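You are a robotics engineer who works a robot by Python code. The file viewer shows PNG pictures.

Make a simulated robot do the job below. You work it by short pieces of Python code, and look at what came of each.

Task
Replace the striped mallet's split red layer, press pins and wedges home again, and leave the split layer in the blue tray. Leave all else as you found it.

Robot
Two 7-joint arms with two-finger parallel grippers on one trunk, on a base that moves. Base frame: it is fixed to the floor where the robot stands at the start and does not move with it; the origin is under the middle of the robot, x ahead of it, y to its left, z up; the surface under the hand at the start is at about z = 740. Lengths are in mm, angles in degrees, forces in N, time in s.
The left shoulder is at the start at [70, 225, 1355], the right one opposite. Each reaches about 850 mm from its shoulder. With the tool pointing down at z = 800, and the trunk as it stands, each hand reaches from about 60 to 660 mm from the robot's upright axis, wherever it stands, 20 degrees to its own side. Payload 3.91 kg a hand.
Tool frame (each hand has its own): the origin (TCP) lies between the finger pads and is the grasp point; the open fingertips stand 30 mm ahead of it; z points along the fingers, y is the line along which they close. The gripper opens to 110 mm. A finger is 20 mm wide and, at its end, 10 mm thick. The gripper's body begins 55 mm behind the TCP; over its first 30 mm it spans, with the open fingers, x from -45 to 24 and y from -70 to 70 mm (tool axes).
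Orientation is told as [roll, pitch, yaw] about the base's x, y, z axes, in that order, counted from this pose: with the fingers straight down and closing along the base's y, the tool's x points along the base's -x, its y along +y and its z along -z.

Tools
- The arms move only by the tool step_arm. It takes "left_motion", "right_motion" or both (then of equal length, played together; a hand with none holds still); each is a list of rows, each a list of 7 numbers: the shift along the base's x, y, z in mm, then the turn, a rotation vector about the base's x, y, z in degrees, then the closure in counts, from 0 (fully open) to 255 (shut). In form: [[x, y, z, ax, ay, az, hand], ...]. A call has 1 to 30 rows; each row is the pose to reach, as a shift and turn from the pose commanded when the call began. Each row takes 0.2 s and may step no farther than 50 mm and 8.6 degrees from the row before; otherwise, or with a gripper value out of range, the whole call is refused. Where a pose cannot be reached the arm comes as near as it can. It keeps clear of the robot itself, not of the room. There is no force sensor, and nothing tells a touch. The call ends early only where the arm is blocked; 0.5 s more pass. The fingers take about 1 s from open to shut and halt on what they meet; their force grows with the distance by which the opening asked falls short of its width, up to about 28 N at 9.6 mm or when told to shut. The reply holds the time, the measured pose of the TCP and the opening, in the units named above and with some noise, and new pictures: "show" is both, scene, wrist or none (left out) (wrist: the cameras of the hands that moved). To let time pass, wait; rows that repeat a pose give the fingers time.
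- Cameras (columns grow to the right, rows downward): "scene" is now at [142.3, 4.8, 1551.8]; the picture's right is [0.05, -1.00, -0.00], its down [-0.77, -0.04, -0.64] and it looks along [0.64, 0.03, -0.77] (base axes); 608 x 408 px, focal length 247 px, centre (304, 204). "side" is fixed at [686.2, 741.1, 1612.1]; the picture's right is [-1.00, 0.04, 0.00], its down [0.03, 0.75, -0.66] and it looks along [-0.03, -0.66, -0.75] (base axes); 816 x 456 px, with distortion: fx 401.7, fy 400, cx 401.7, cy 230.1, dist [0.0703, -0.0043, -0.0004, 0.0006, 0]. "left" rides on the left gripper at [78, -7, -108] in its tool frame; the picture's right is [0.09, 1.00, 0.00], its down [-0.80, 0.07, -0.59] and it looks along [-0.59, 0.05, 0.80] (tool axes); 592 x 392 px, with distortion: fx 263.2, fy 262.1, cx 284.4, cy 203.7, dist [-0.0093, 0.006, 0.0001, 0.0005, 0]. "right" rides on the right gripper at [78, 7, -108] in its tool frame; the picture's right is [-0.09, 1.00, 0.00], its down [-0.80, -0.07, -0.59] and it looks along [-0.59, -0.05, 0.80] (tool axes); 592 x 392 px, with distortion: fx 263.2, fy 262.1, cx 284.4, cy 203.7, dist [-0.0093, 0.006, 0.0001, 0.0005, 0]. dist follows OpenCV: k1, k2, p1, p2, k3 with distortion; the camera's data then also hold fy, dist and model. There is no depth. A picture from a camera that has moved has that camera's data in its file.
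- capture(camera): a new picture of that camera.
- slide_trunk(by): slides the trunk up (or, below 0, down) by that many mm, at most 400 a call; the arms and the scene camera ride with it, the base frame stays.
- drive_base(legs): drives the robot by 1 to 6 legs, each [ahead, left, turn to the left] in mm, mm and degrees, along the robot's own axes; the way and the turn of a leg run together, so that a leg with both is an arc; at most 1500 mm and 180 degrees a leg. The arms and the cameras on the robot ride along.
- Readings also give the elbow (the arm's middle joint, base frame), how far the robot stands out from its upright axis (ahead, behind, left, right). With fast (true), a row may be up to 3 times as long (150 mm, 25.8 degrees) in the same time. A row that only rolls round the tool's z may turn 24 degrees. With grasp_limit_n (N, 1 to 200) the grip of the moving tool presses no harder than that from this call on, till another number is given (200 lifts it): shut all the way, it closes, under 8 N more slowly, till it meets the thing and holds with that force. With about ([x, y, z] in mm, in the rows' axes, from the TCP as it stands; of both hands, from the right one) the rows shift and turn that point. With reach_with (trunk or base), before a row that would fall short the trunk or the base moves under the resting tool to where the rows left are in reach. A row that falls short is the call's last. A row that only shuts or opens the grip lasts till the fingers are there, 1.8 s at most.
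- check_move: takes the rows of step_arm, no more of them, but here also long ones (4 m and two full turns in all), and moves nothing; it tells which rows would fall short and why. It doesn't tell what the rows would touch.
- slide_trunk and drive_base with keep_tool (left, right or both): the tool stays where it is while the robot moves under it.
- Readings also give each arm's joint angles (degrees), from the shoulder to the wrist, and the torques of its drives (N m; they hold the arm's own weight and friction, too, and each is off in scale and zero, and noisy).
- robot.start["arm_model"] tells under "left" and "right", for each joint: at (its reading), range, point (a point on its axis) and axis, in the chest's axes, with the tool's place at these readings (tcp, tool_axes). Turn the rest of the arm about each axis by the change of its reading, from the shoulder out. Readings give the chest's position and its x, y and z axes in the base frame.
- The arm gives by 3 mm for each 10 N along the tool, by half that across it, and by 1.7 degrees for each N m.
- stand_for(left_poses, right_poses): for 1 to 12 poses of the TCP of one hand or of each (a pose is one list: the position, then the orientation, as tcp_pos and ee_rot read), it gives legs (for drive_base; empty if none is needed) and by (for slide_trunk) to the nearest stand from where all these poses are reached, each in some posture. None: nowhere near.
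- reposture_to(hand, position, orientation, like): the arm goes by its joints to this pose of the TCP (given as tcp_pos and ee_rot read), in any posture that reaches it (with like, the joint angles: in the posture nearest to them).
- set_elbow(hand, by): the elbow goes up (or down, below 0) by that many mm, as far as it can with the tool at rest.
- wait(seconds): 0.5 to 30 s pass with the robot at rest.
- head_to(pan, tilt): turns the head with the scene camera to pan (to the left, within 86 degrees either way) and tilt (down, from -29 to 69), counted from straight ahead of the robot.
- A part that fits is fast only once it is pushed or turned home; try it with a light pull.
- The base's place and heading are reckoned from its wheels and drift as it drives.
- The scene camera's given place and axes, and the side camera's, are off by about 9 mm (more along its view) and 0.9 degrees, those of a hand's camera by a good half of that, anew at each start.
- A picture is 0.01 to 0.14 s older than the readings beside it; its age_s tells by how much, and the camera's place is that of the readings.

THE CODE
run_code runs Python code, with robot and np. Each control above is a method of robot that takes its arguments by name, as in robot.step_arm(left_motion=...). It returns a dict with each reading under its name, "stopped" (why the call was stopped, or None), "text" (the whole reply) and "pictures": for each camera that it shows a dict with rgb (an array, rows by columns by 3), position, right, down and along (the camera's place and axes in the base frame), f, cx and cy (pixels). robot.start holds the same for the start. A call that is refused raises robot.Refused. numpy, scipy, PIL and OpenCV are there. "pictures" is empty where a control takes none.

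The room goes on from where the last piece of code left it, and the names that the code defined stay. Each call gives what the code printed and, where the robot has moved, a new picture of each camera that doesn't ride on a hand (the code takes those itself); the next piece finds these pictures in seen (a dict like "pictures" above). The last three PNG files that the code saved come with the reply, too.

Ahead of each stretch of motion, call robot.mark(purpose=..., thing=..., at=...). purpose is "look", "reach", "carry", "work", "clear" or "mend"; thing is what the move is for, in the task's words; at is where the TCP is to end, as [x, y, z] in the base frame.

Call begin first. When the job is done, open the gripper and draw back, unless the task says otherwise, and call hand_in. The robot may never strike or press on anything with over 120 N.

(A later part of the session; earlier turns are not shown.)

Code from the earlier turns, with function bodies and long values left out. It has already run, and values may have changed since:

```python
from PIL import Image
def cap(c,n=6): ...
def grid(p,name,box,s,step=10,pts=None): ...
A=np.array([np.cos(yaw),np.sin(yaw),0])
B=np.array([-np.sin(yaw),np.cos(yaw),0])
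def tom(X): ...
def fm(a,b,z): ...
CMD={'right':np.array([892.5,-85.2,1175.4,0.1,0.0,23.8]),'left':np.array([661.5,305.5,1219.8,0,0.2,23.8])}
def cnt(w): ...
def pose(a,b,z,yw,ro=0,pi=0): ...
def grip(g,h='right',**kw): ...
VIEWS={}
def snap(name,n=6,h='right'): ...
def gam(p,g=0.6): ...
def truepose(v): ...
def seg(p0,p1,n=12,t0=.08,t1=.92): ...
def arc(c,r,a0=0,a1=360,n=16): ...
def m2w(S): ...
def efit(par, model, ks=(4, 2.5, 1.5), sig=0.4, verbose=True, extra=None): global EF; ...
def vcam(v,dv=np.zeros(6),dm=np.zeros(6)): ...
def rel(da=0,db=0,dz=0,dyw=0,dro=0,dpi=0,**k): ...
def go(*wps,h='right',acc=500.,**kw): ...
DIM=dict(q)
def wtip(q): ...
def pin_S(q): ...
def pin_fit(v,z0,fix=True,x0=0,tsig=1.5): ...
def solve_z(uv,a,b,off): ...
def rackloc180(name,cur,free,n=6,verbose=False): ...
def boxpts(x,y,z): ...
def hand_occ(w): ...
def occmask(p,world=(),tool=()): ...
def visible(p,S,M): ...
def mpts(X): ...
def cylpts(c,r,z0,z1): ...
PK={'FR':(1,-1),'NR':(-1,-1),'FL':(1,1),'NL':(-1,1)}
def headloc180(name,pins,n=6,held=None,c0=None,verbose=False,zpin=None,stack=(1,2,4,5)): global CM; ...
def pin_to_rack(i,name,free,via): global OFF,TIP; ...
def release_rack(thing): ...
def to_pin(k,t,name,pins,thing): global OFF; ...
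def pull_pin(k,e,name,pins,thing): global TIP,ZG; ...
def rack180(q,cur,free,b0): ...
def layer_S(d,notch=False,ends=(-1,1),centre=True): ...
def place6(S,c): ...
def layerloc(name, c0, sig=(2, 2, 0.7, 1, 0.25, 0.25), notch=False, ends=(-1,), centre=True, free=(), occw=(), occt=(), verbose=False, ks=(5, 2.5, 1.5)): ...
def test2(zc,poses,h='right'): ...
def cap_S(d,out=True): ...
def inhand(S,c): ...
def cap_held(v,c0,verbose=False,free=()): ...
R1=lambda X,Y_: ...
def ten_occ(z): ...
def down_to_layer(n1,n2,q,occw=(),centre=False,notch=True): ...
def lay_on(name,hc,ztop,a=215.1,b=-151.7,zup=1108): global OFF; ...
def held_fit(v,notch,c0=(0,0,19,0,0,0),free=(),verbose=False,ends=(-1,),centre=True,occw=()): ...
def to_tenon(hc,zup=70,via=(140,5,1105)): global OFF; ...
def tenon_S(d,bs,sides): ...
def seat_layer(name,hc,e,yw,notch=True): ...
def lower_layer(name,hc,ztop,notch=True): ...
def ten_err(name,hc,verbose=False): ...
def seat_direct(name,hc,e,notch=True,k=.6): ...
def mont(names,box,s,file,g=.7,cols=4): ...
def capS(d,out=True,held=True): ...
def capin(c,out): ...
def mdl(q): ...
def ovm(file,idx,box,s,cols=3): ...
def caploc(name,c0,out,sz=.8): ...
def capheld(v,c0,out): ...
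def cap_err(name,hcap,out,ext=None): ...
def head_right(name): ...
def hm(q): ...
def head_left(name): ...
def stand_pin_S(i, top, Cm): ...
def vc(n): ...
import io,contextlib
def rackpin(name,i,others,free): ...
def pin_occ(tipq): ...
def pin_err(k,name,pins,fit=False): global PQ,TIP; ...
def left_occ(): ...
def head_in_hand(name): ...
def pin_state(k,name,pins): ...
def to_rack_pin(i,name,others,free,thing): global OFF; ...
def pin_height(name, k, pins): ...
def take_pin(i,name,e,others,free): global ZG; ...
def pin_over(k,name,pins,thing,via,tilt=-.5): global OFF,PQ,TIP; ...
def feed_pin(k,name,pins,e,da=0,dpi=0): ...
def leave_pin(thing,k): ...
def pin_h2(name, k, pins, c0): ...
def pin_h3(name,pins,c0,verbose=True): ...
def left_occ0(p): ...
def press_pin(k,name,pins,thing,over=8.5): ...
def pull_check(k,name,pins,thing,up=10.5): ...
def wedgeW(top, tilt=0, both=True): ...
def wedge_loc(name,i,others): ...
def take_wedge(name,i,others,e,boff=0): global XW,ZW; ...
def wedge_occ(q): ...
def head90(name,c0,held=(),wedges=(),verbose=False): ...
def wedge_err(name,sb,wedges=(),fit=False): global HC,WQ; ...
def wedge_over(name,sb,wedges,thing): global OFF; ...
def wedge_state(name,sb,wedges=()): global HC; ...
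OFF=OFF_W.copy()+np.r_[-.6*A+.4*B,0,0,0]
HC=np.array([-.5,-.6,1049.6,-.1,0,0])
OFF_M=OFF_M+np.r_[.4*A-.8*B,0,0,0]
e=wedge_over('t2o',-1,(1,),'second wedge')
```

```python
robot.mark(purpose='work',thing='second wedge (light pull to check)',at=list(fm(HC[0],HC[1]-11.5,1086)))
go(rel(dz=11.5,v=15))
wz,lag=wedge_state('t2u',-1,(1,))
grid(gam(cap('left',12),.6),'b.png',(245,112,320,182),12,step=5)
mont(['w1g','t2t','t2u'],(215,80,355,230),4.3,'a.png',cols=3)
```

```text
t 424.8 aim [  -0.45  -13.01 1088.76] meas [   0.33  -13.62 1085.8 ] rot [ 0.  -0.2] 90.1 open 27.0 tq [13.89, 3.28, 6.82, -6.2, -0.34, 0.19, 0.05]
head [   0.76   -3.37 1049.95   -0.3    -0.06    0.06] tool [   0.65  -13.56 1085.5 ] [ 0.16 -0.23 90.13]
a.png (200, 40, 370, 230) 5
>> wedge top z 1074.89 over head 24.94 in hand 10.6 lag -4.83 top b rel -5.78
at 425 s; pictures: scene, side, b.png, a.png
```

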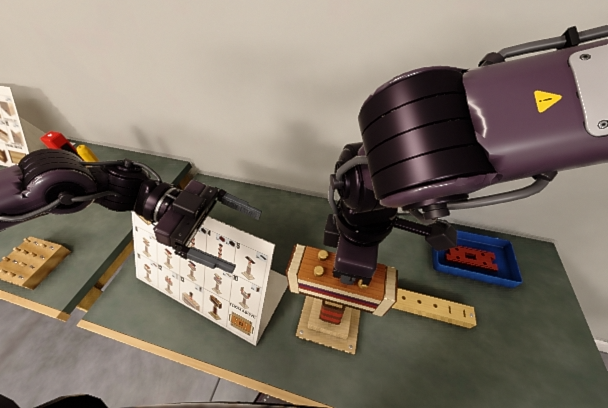

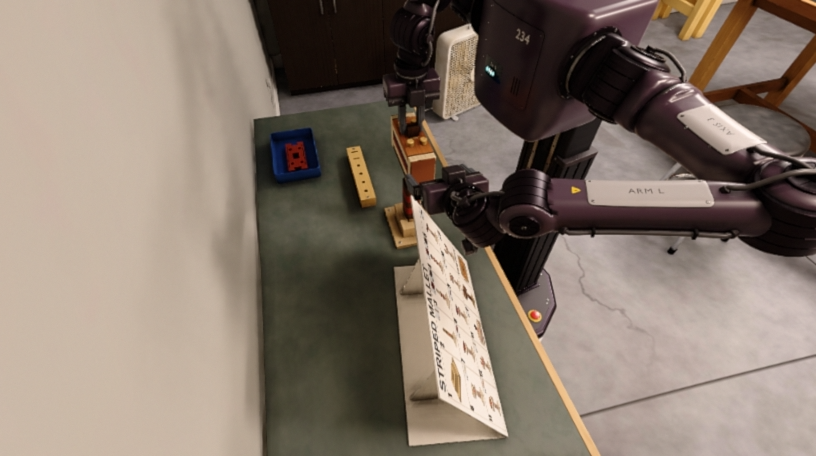

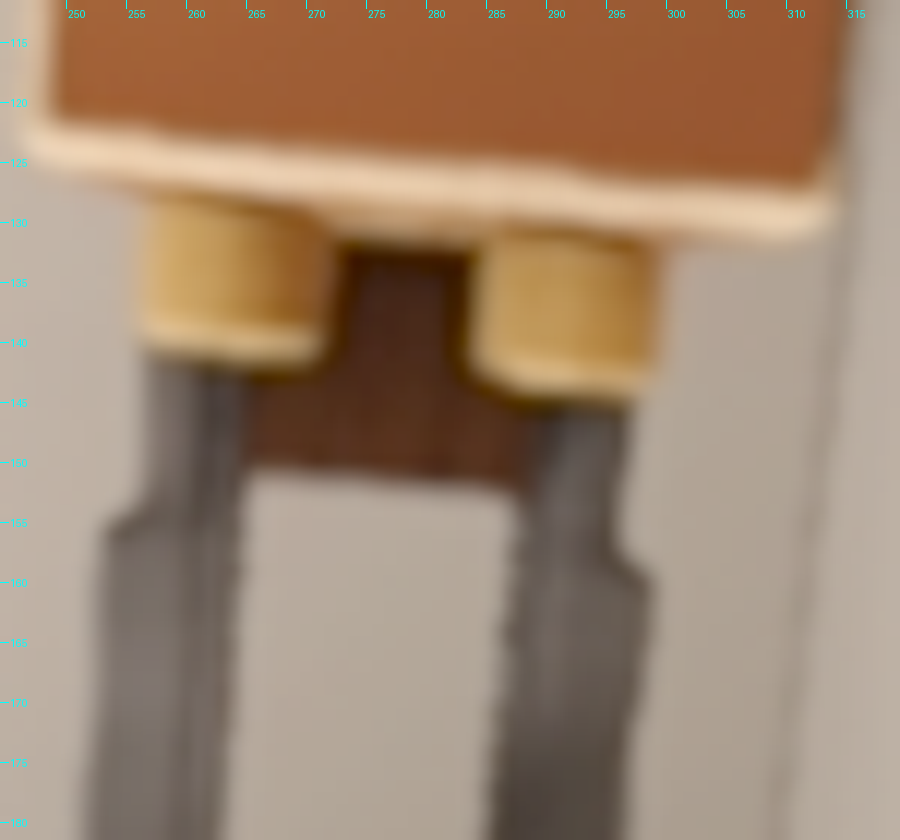

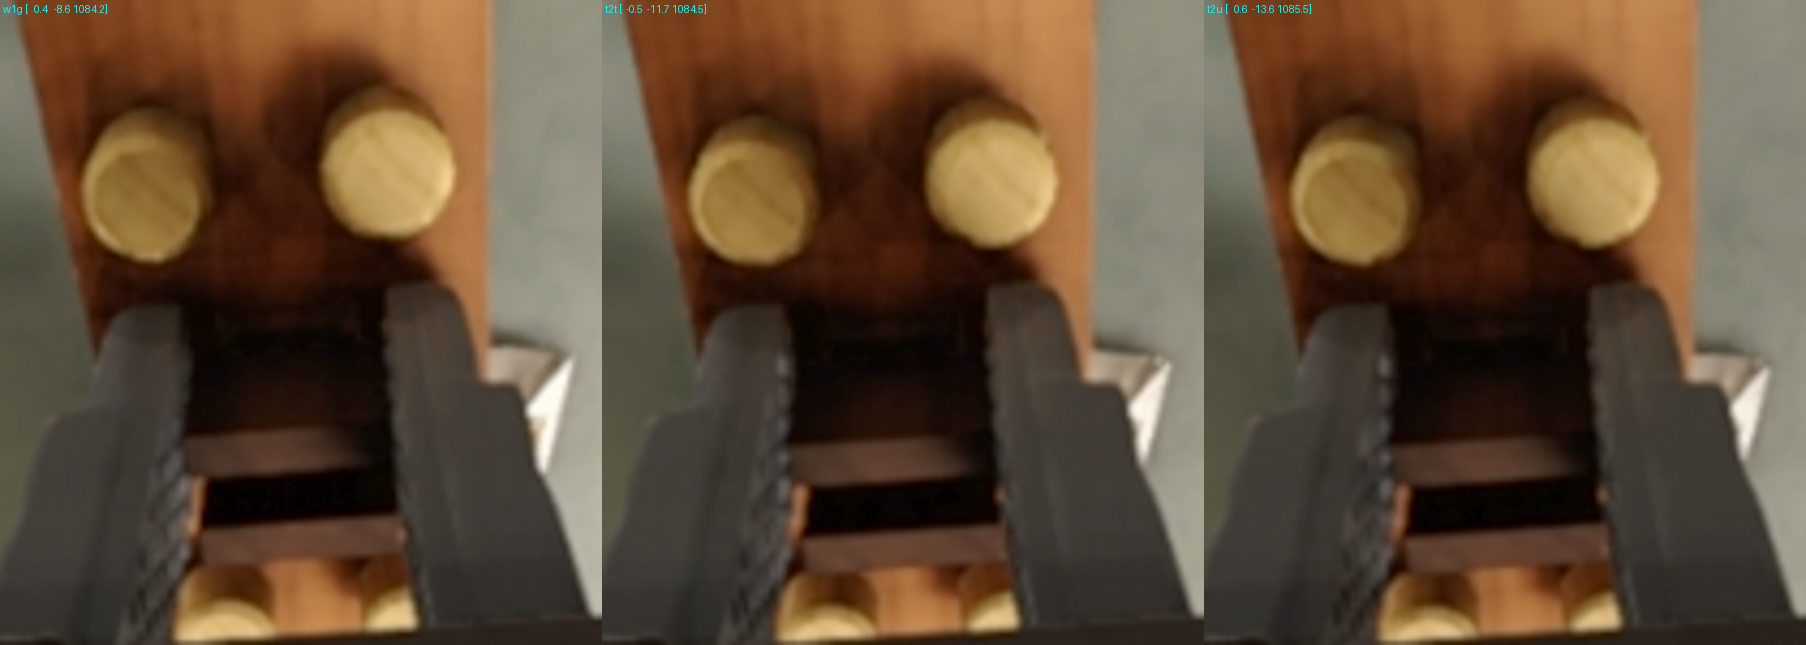

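```python
robot.mark(purpose='clear',thing='second wedge',at=list(fm(10,-15,1195)))
go(rel(db=1,dz=-4.2,v=12),quiet=True); grip(cnt(44),quiet=True); snap('t2v',8)
go(rel(db=0,dz=35,r=15,v=90),dict(p=pose(10,-15,1195,90)-OFF,v=150,g=0))
snap('fin',10); mont(['v3','t2v'],(200,60,370,230),5,'a.png',cols=2)
grid(gam(VIEWS['fin'],.7),'b.png',(190,20,370,220),5)
PL6=cap('left',16); grid(gam(PL6,.8),'c.png',(225,0,345,165),6)
```

```text
t 428.4 aim [  10.  -15. 1195.] meas [  10.11  -12.86 1193.9 ] rot [0.2 0. ] 90.1 open 110.1 tq [10.19, 1.07, 4.75, -7.49, -0.11, 0.04, 0.04]
at 428 s; pictures: scene, side, a.png, b.png, c.png
```

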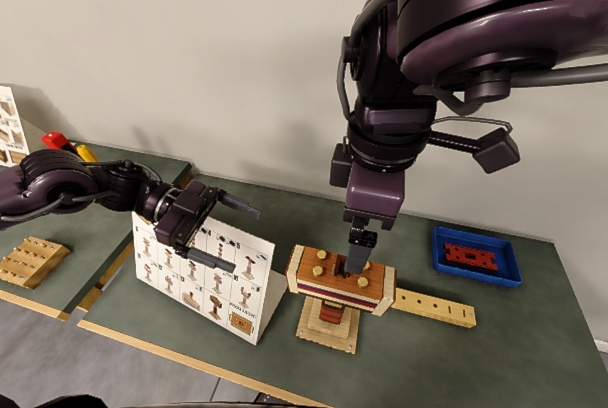

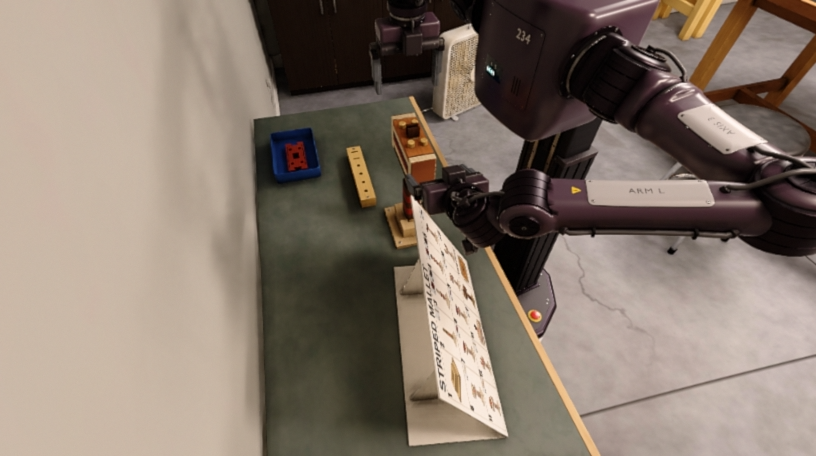

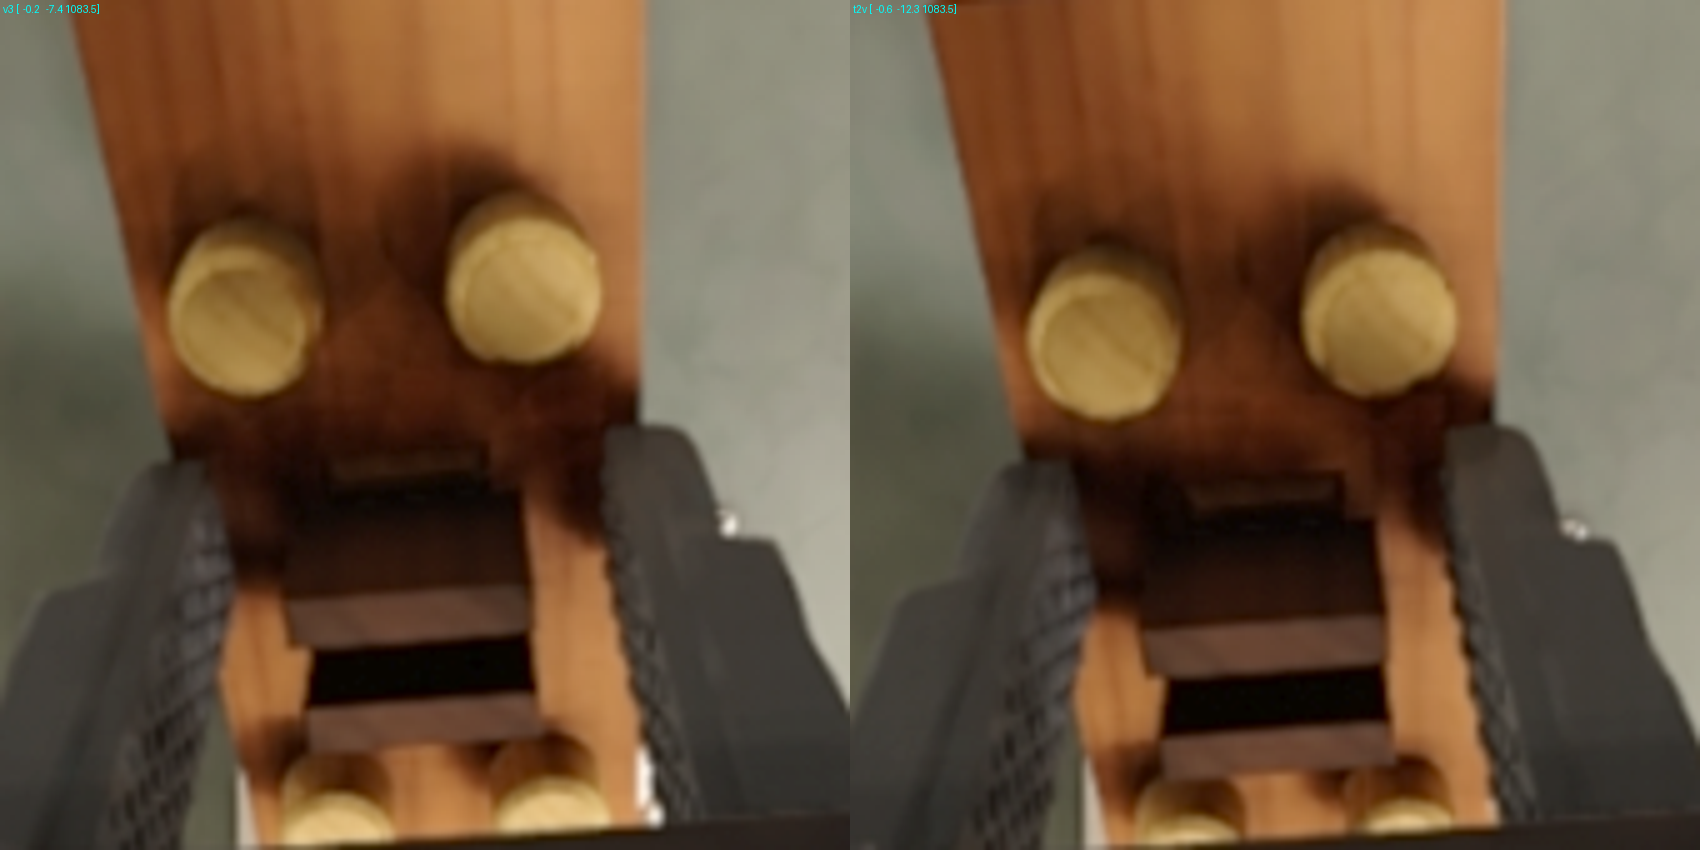

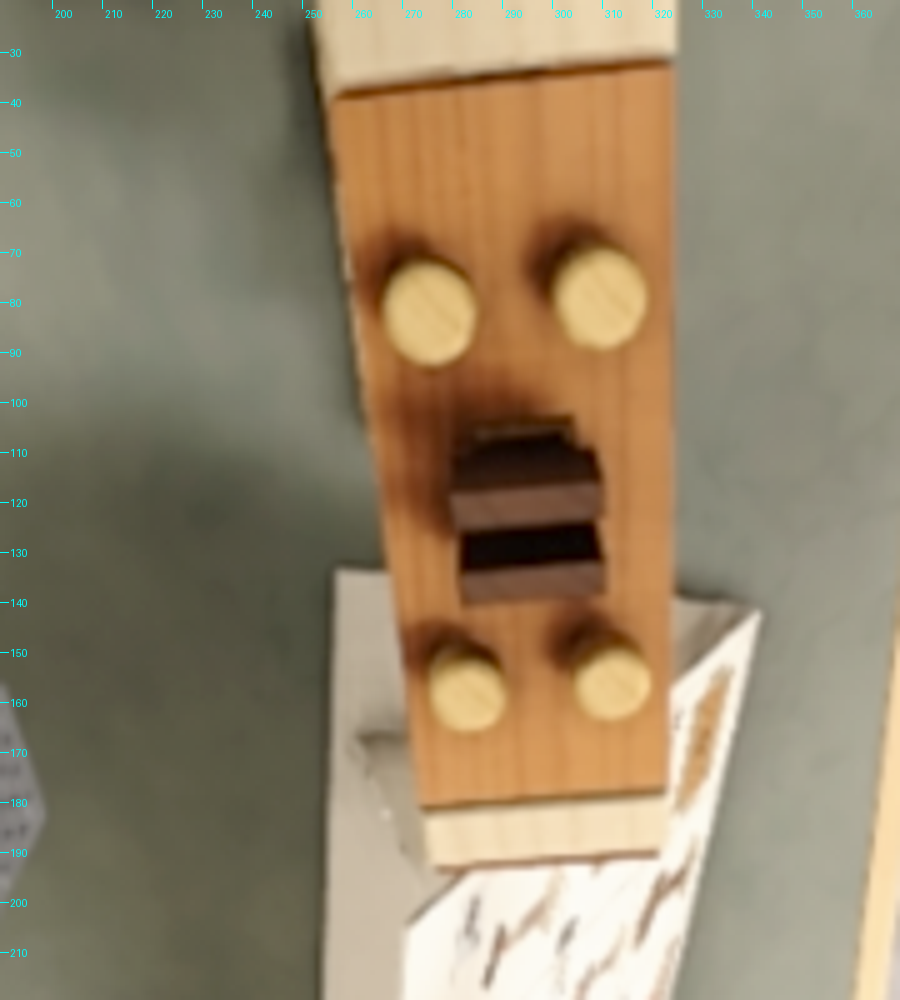

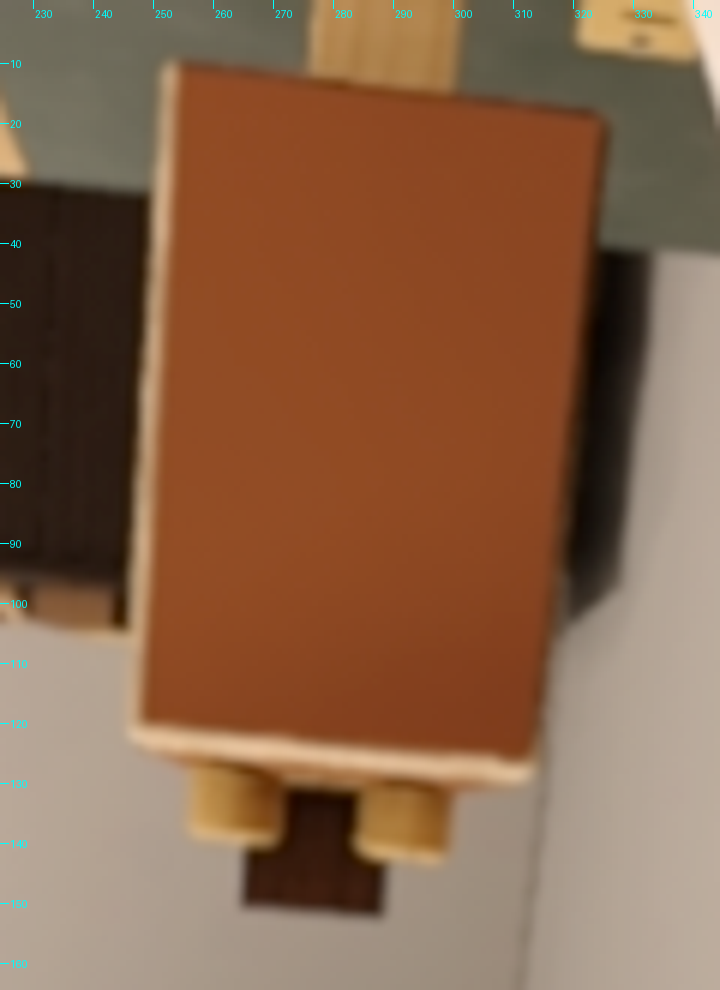

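```python
def final_fit(views,c0s):
    z=DIM['z']; w=DIM['w']
    def S_of(q,n,Cm):
        S=[seg((s_*w,-68,0),(s_*w,-25,0),14) for s_ in(1,-1)]+[seg((-10,-15.2,0),(10,-15.2,0),6)]
        for k in PK:
            a,b=PK[k][0]*DIM['pa']+q['o'+k][0],PK[k][1]*DIM['pb']+q['o'+k][1]; an=np.degrees(np.arctan2(b-Cm[1],a-Cm[0])); S.append(arc((a,b,q[k]),DIM['pr'],an-80,an+80,10))
        for sb,k in((1,'WL'),(-1,'WR')):
            a,b=q['o'+k][0],sb*7.4+q['o'+k][1]
            S+=[seg((a-13.9,b+d,q[k]),(a+13.9,b+d,q[k]),8) for d in(-3.17,3.17)]+[seg((a+s_*13.9,b-3.17,q[k]),(a+s_*13.9,b+3.17,q[k]),3,.25,.75) for s_ in(1,-1)]
        return np.vstack(S)
    par={k:(11.,1.5) for k in PK}; par.update(WL=(25.2,2),WR=(25.2,2)); par.update({'o'+k:([0,0],.4) for k in list(PK)+['WL','WR']})
    par.update({n:([c[0],c[1],z,0,0,0],[1.5,1.5,.4,.5,.2,.2]) for n,c in zip(views,c0s)})
    q0={k:np.array(v[0],float) for k,v in par.items()}; Cs_={n:tom(vcam(n)[2]) for n in views}
    vis={n:visible(VIEWS[n],m2w(place6(S_of(q0,n,Cs_[n]),q0[n])),occmask(VIEWS[n])) for n in views}
    q=efit(par,lambda q:[(*vcam(n),m2w(place6(S_of(q,n,Cs_[n])[vis[n]],q[n]))) for n in views],ks=(4,2.5,1.5),verbose=False)
    print(views,{k:round(float(q[k]),1) for k in list(PK)+['WL','WR']},[q[n][:4].round(1).tolist() for n in views])
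final_fit(['v2','v3'],[(0,.2),(0,.2)])
final_fit(['fin','t2v'],[(-.5,-1),(-.5,-2)])
with contextlib.redirect_stdout(io.StringIO()): ovm('a.png',[0,1],(210,50,360,230),4.5,cols=2)
s0=robot.start['pictures']['side']['rgb']; s1=cap('side',6)['rgb']
Image.fromarray(np.vstack([s0[60:,200:620],s1[60:,200:620]]).reshape(2,396,420,3).transpose(1,0,2,3).reshape(396,840,3)).resize((1848,871),Image.BICUBIC).save('b.png')
grid(cap('scene',8),'c.png',(270,210,540,370),5,step=0)
```

```text
['v2', 'v3'] {'FR': 11.6, 'NR': 11.1, 'FL': 11.6, 'NL': 11.1, 'WL': 25.9, 'WR': 26.0} [[0.0, -1.2, 1049.3, -0.1], [0.0, 0.4, 1049.1, -0.3]]
['fin', 't2v'] {'FR': 11.0, 'NR': 10.8, 'FL': 11.7, 'NL': 11.4, 'WL': 25.9, 'WR': 26.0} [[-0.3, -0.9, 1050.1, -0.1], [-0.6, -1.3, 1049.9, -0.4]]
at 428 s; pictures: a.png, b.png, c.png
```

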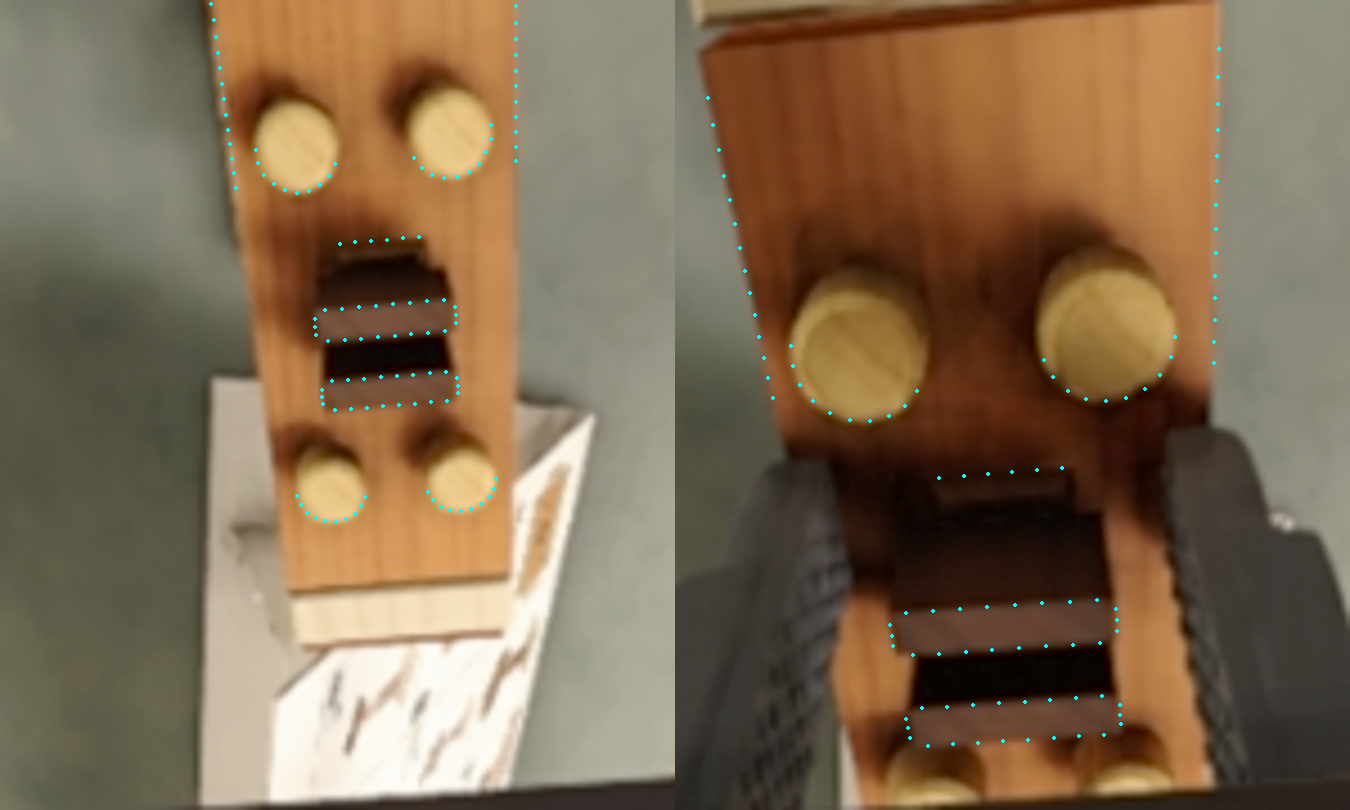

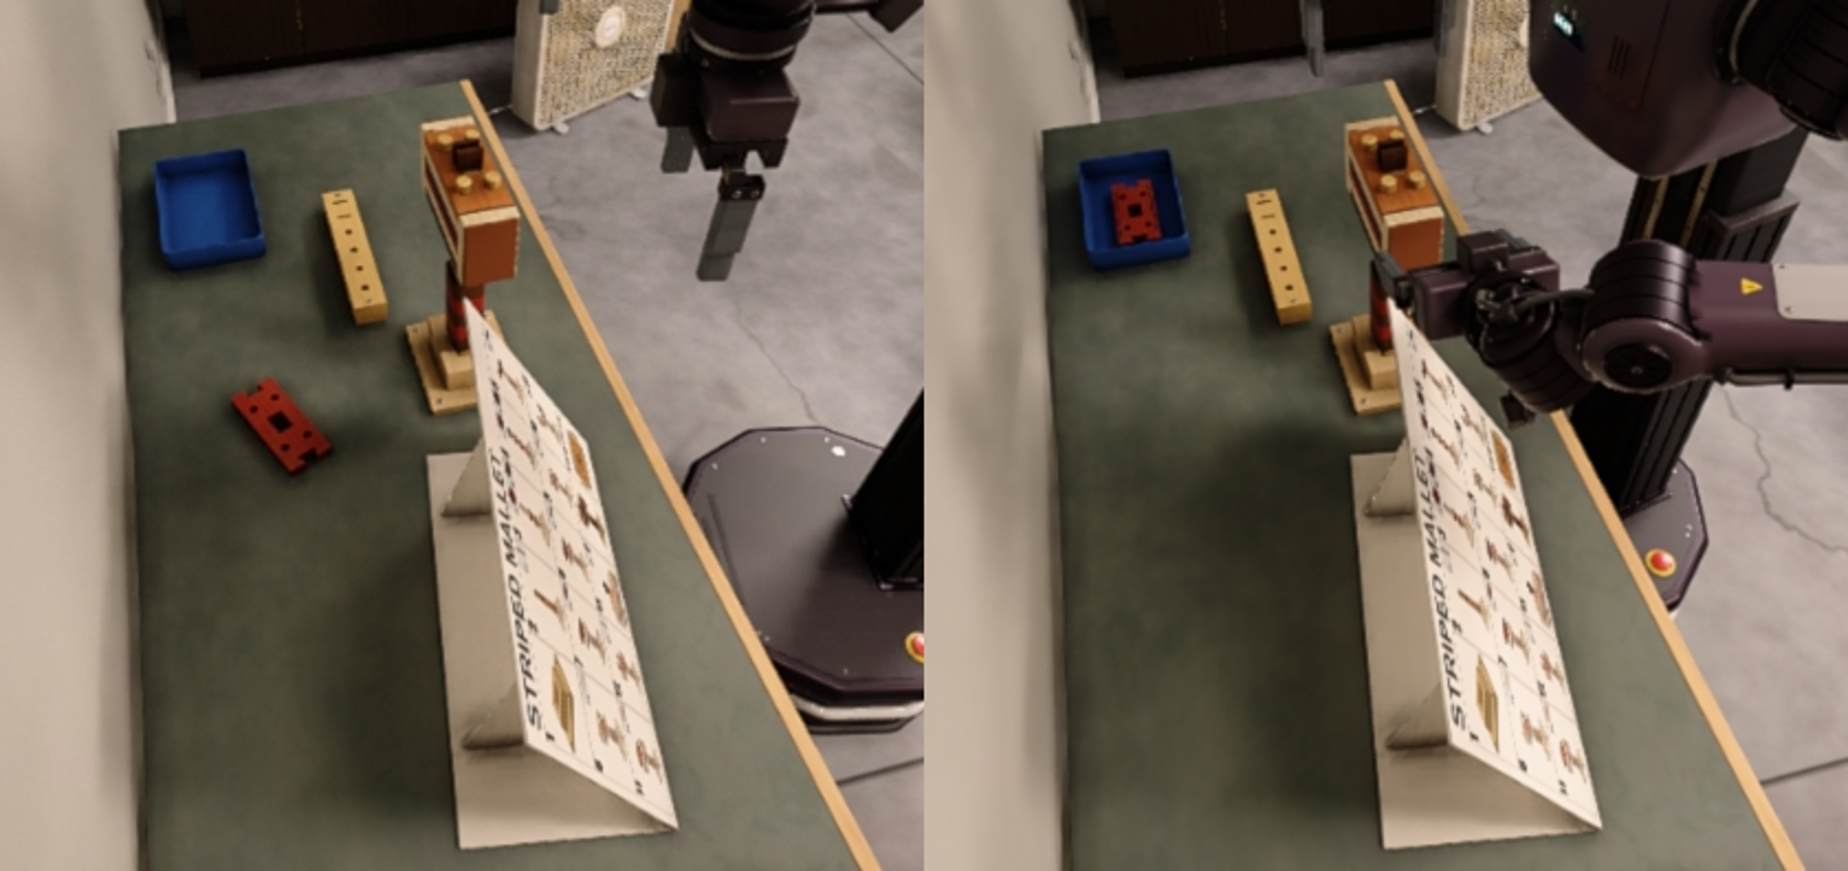

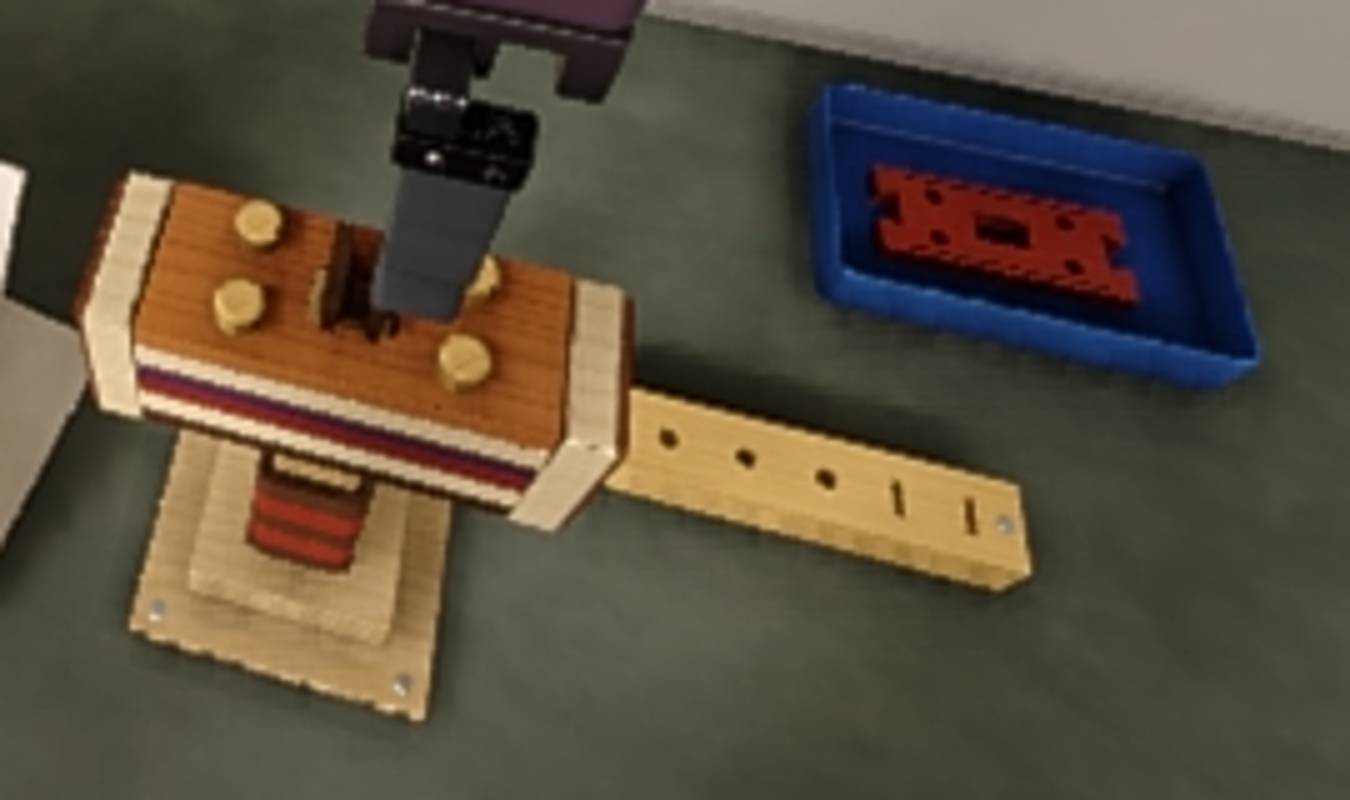

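Request:
hand_in()

```text
Handed in.
```

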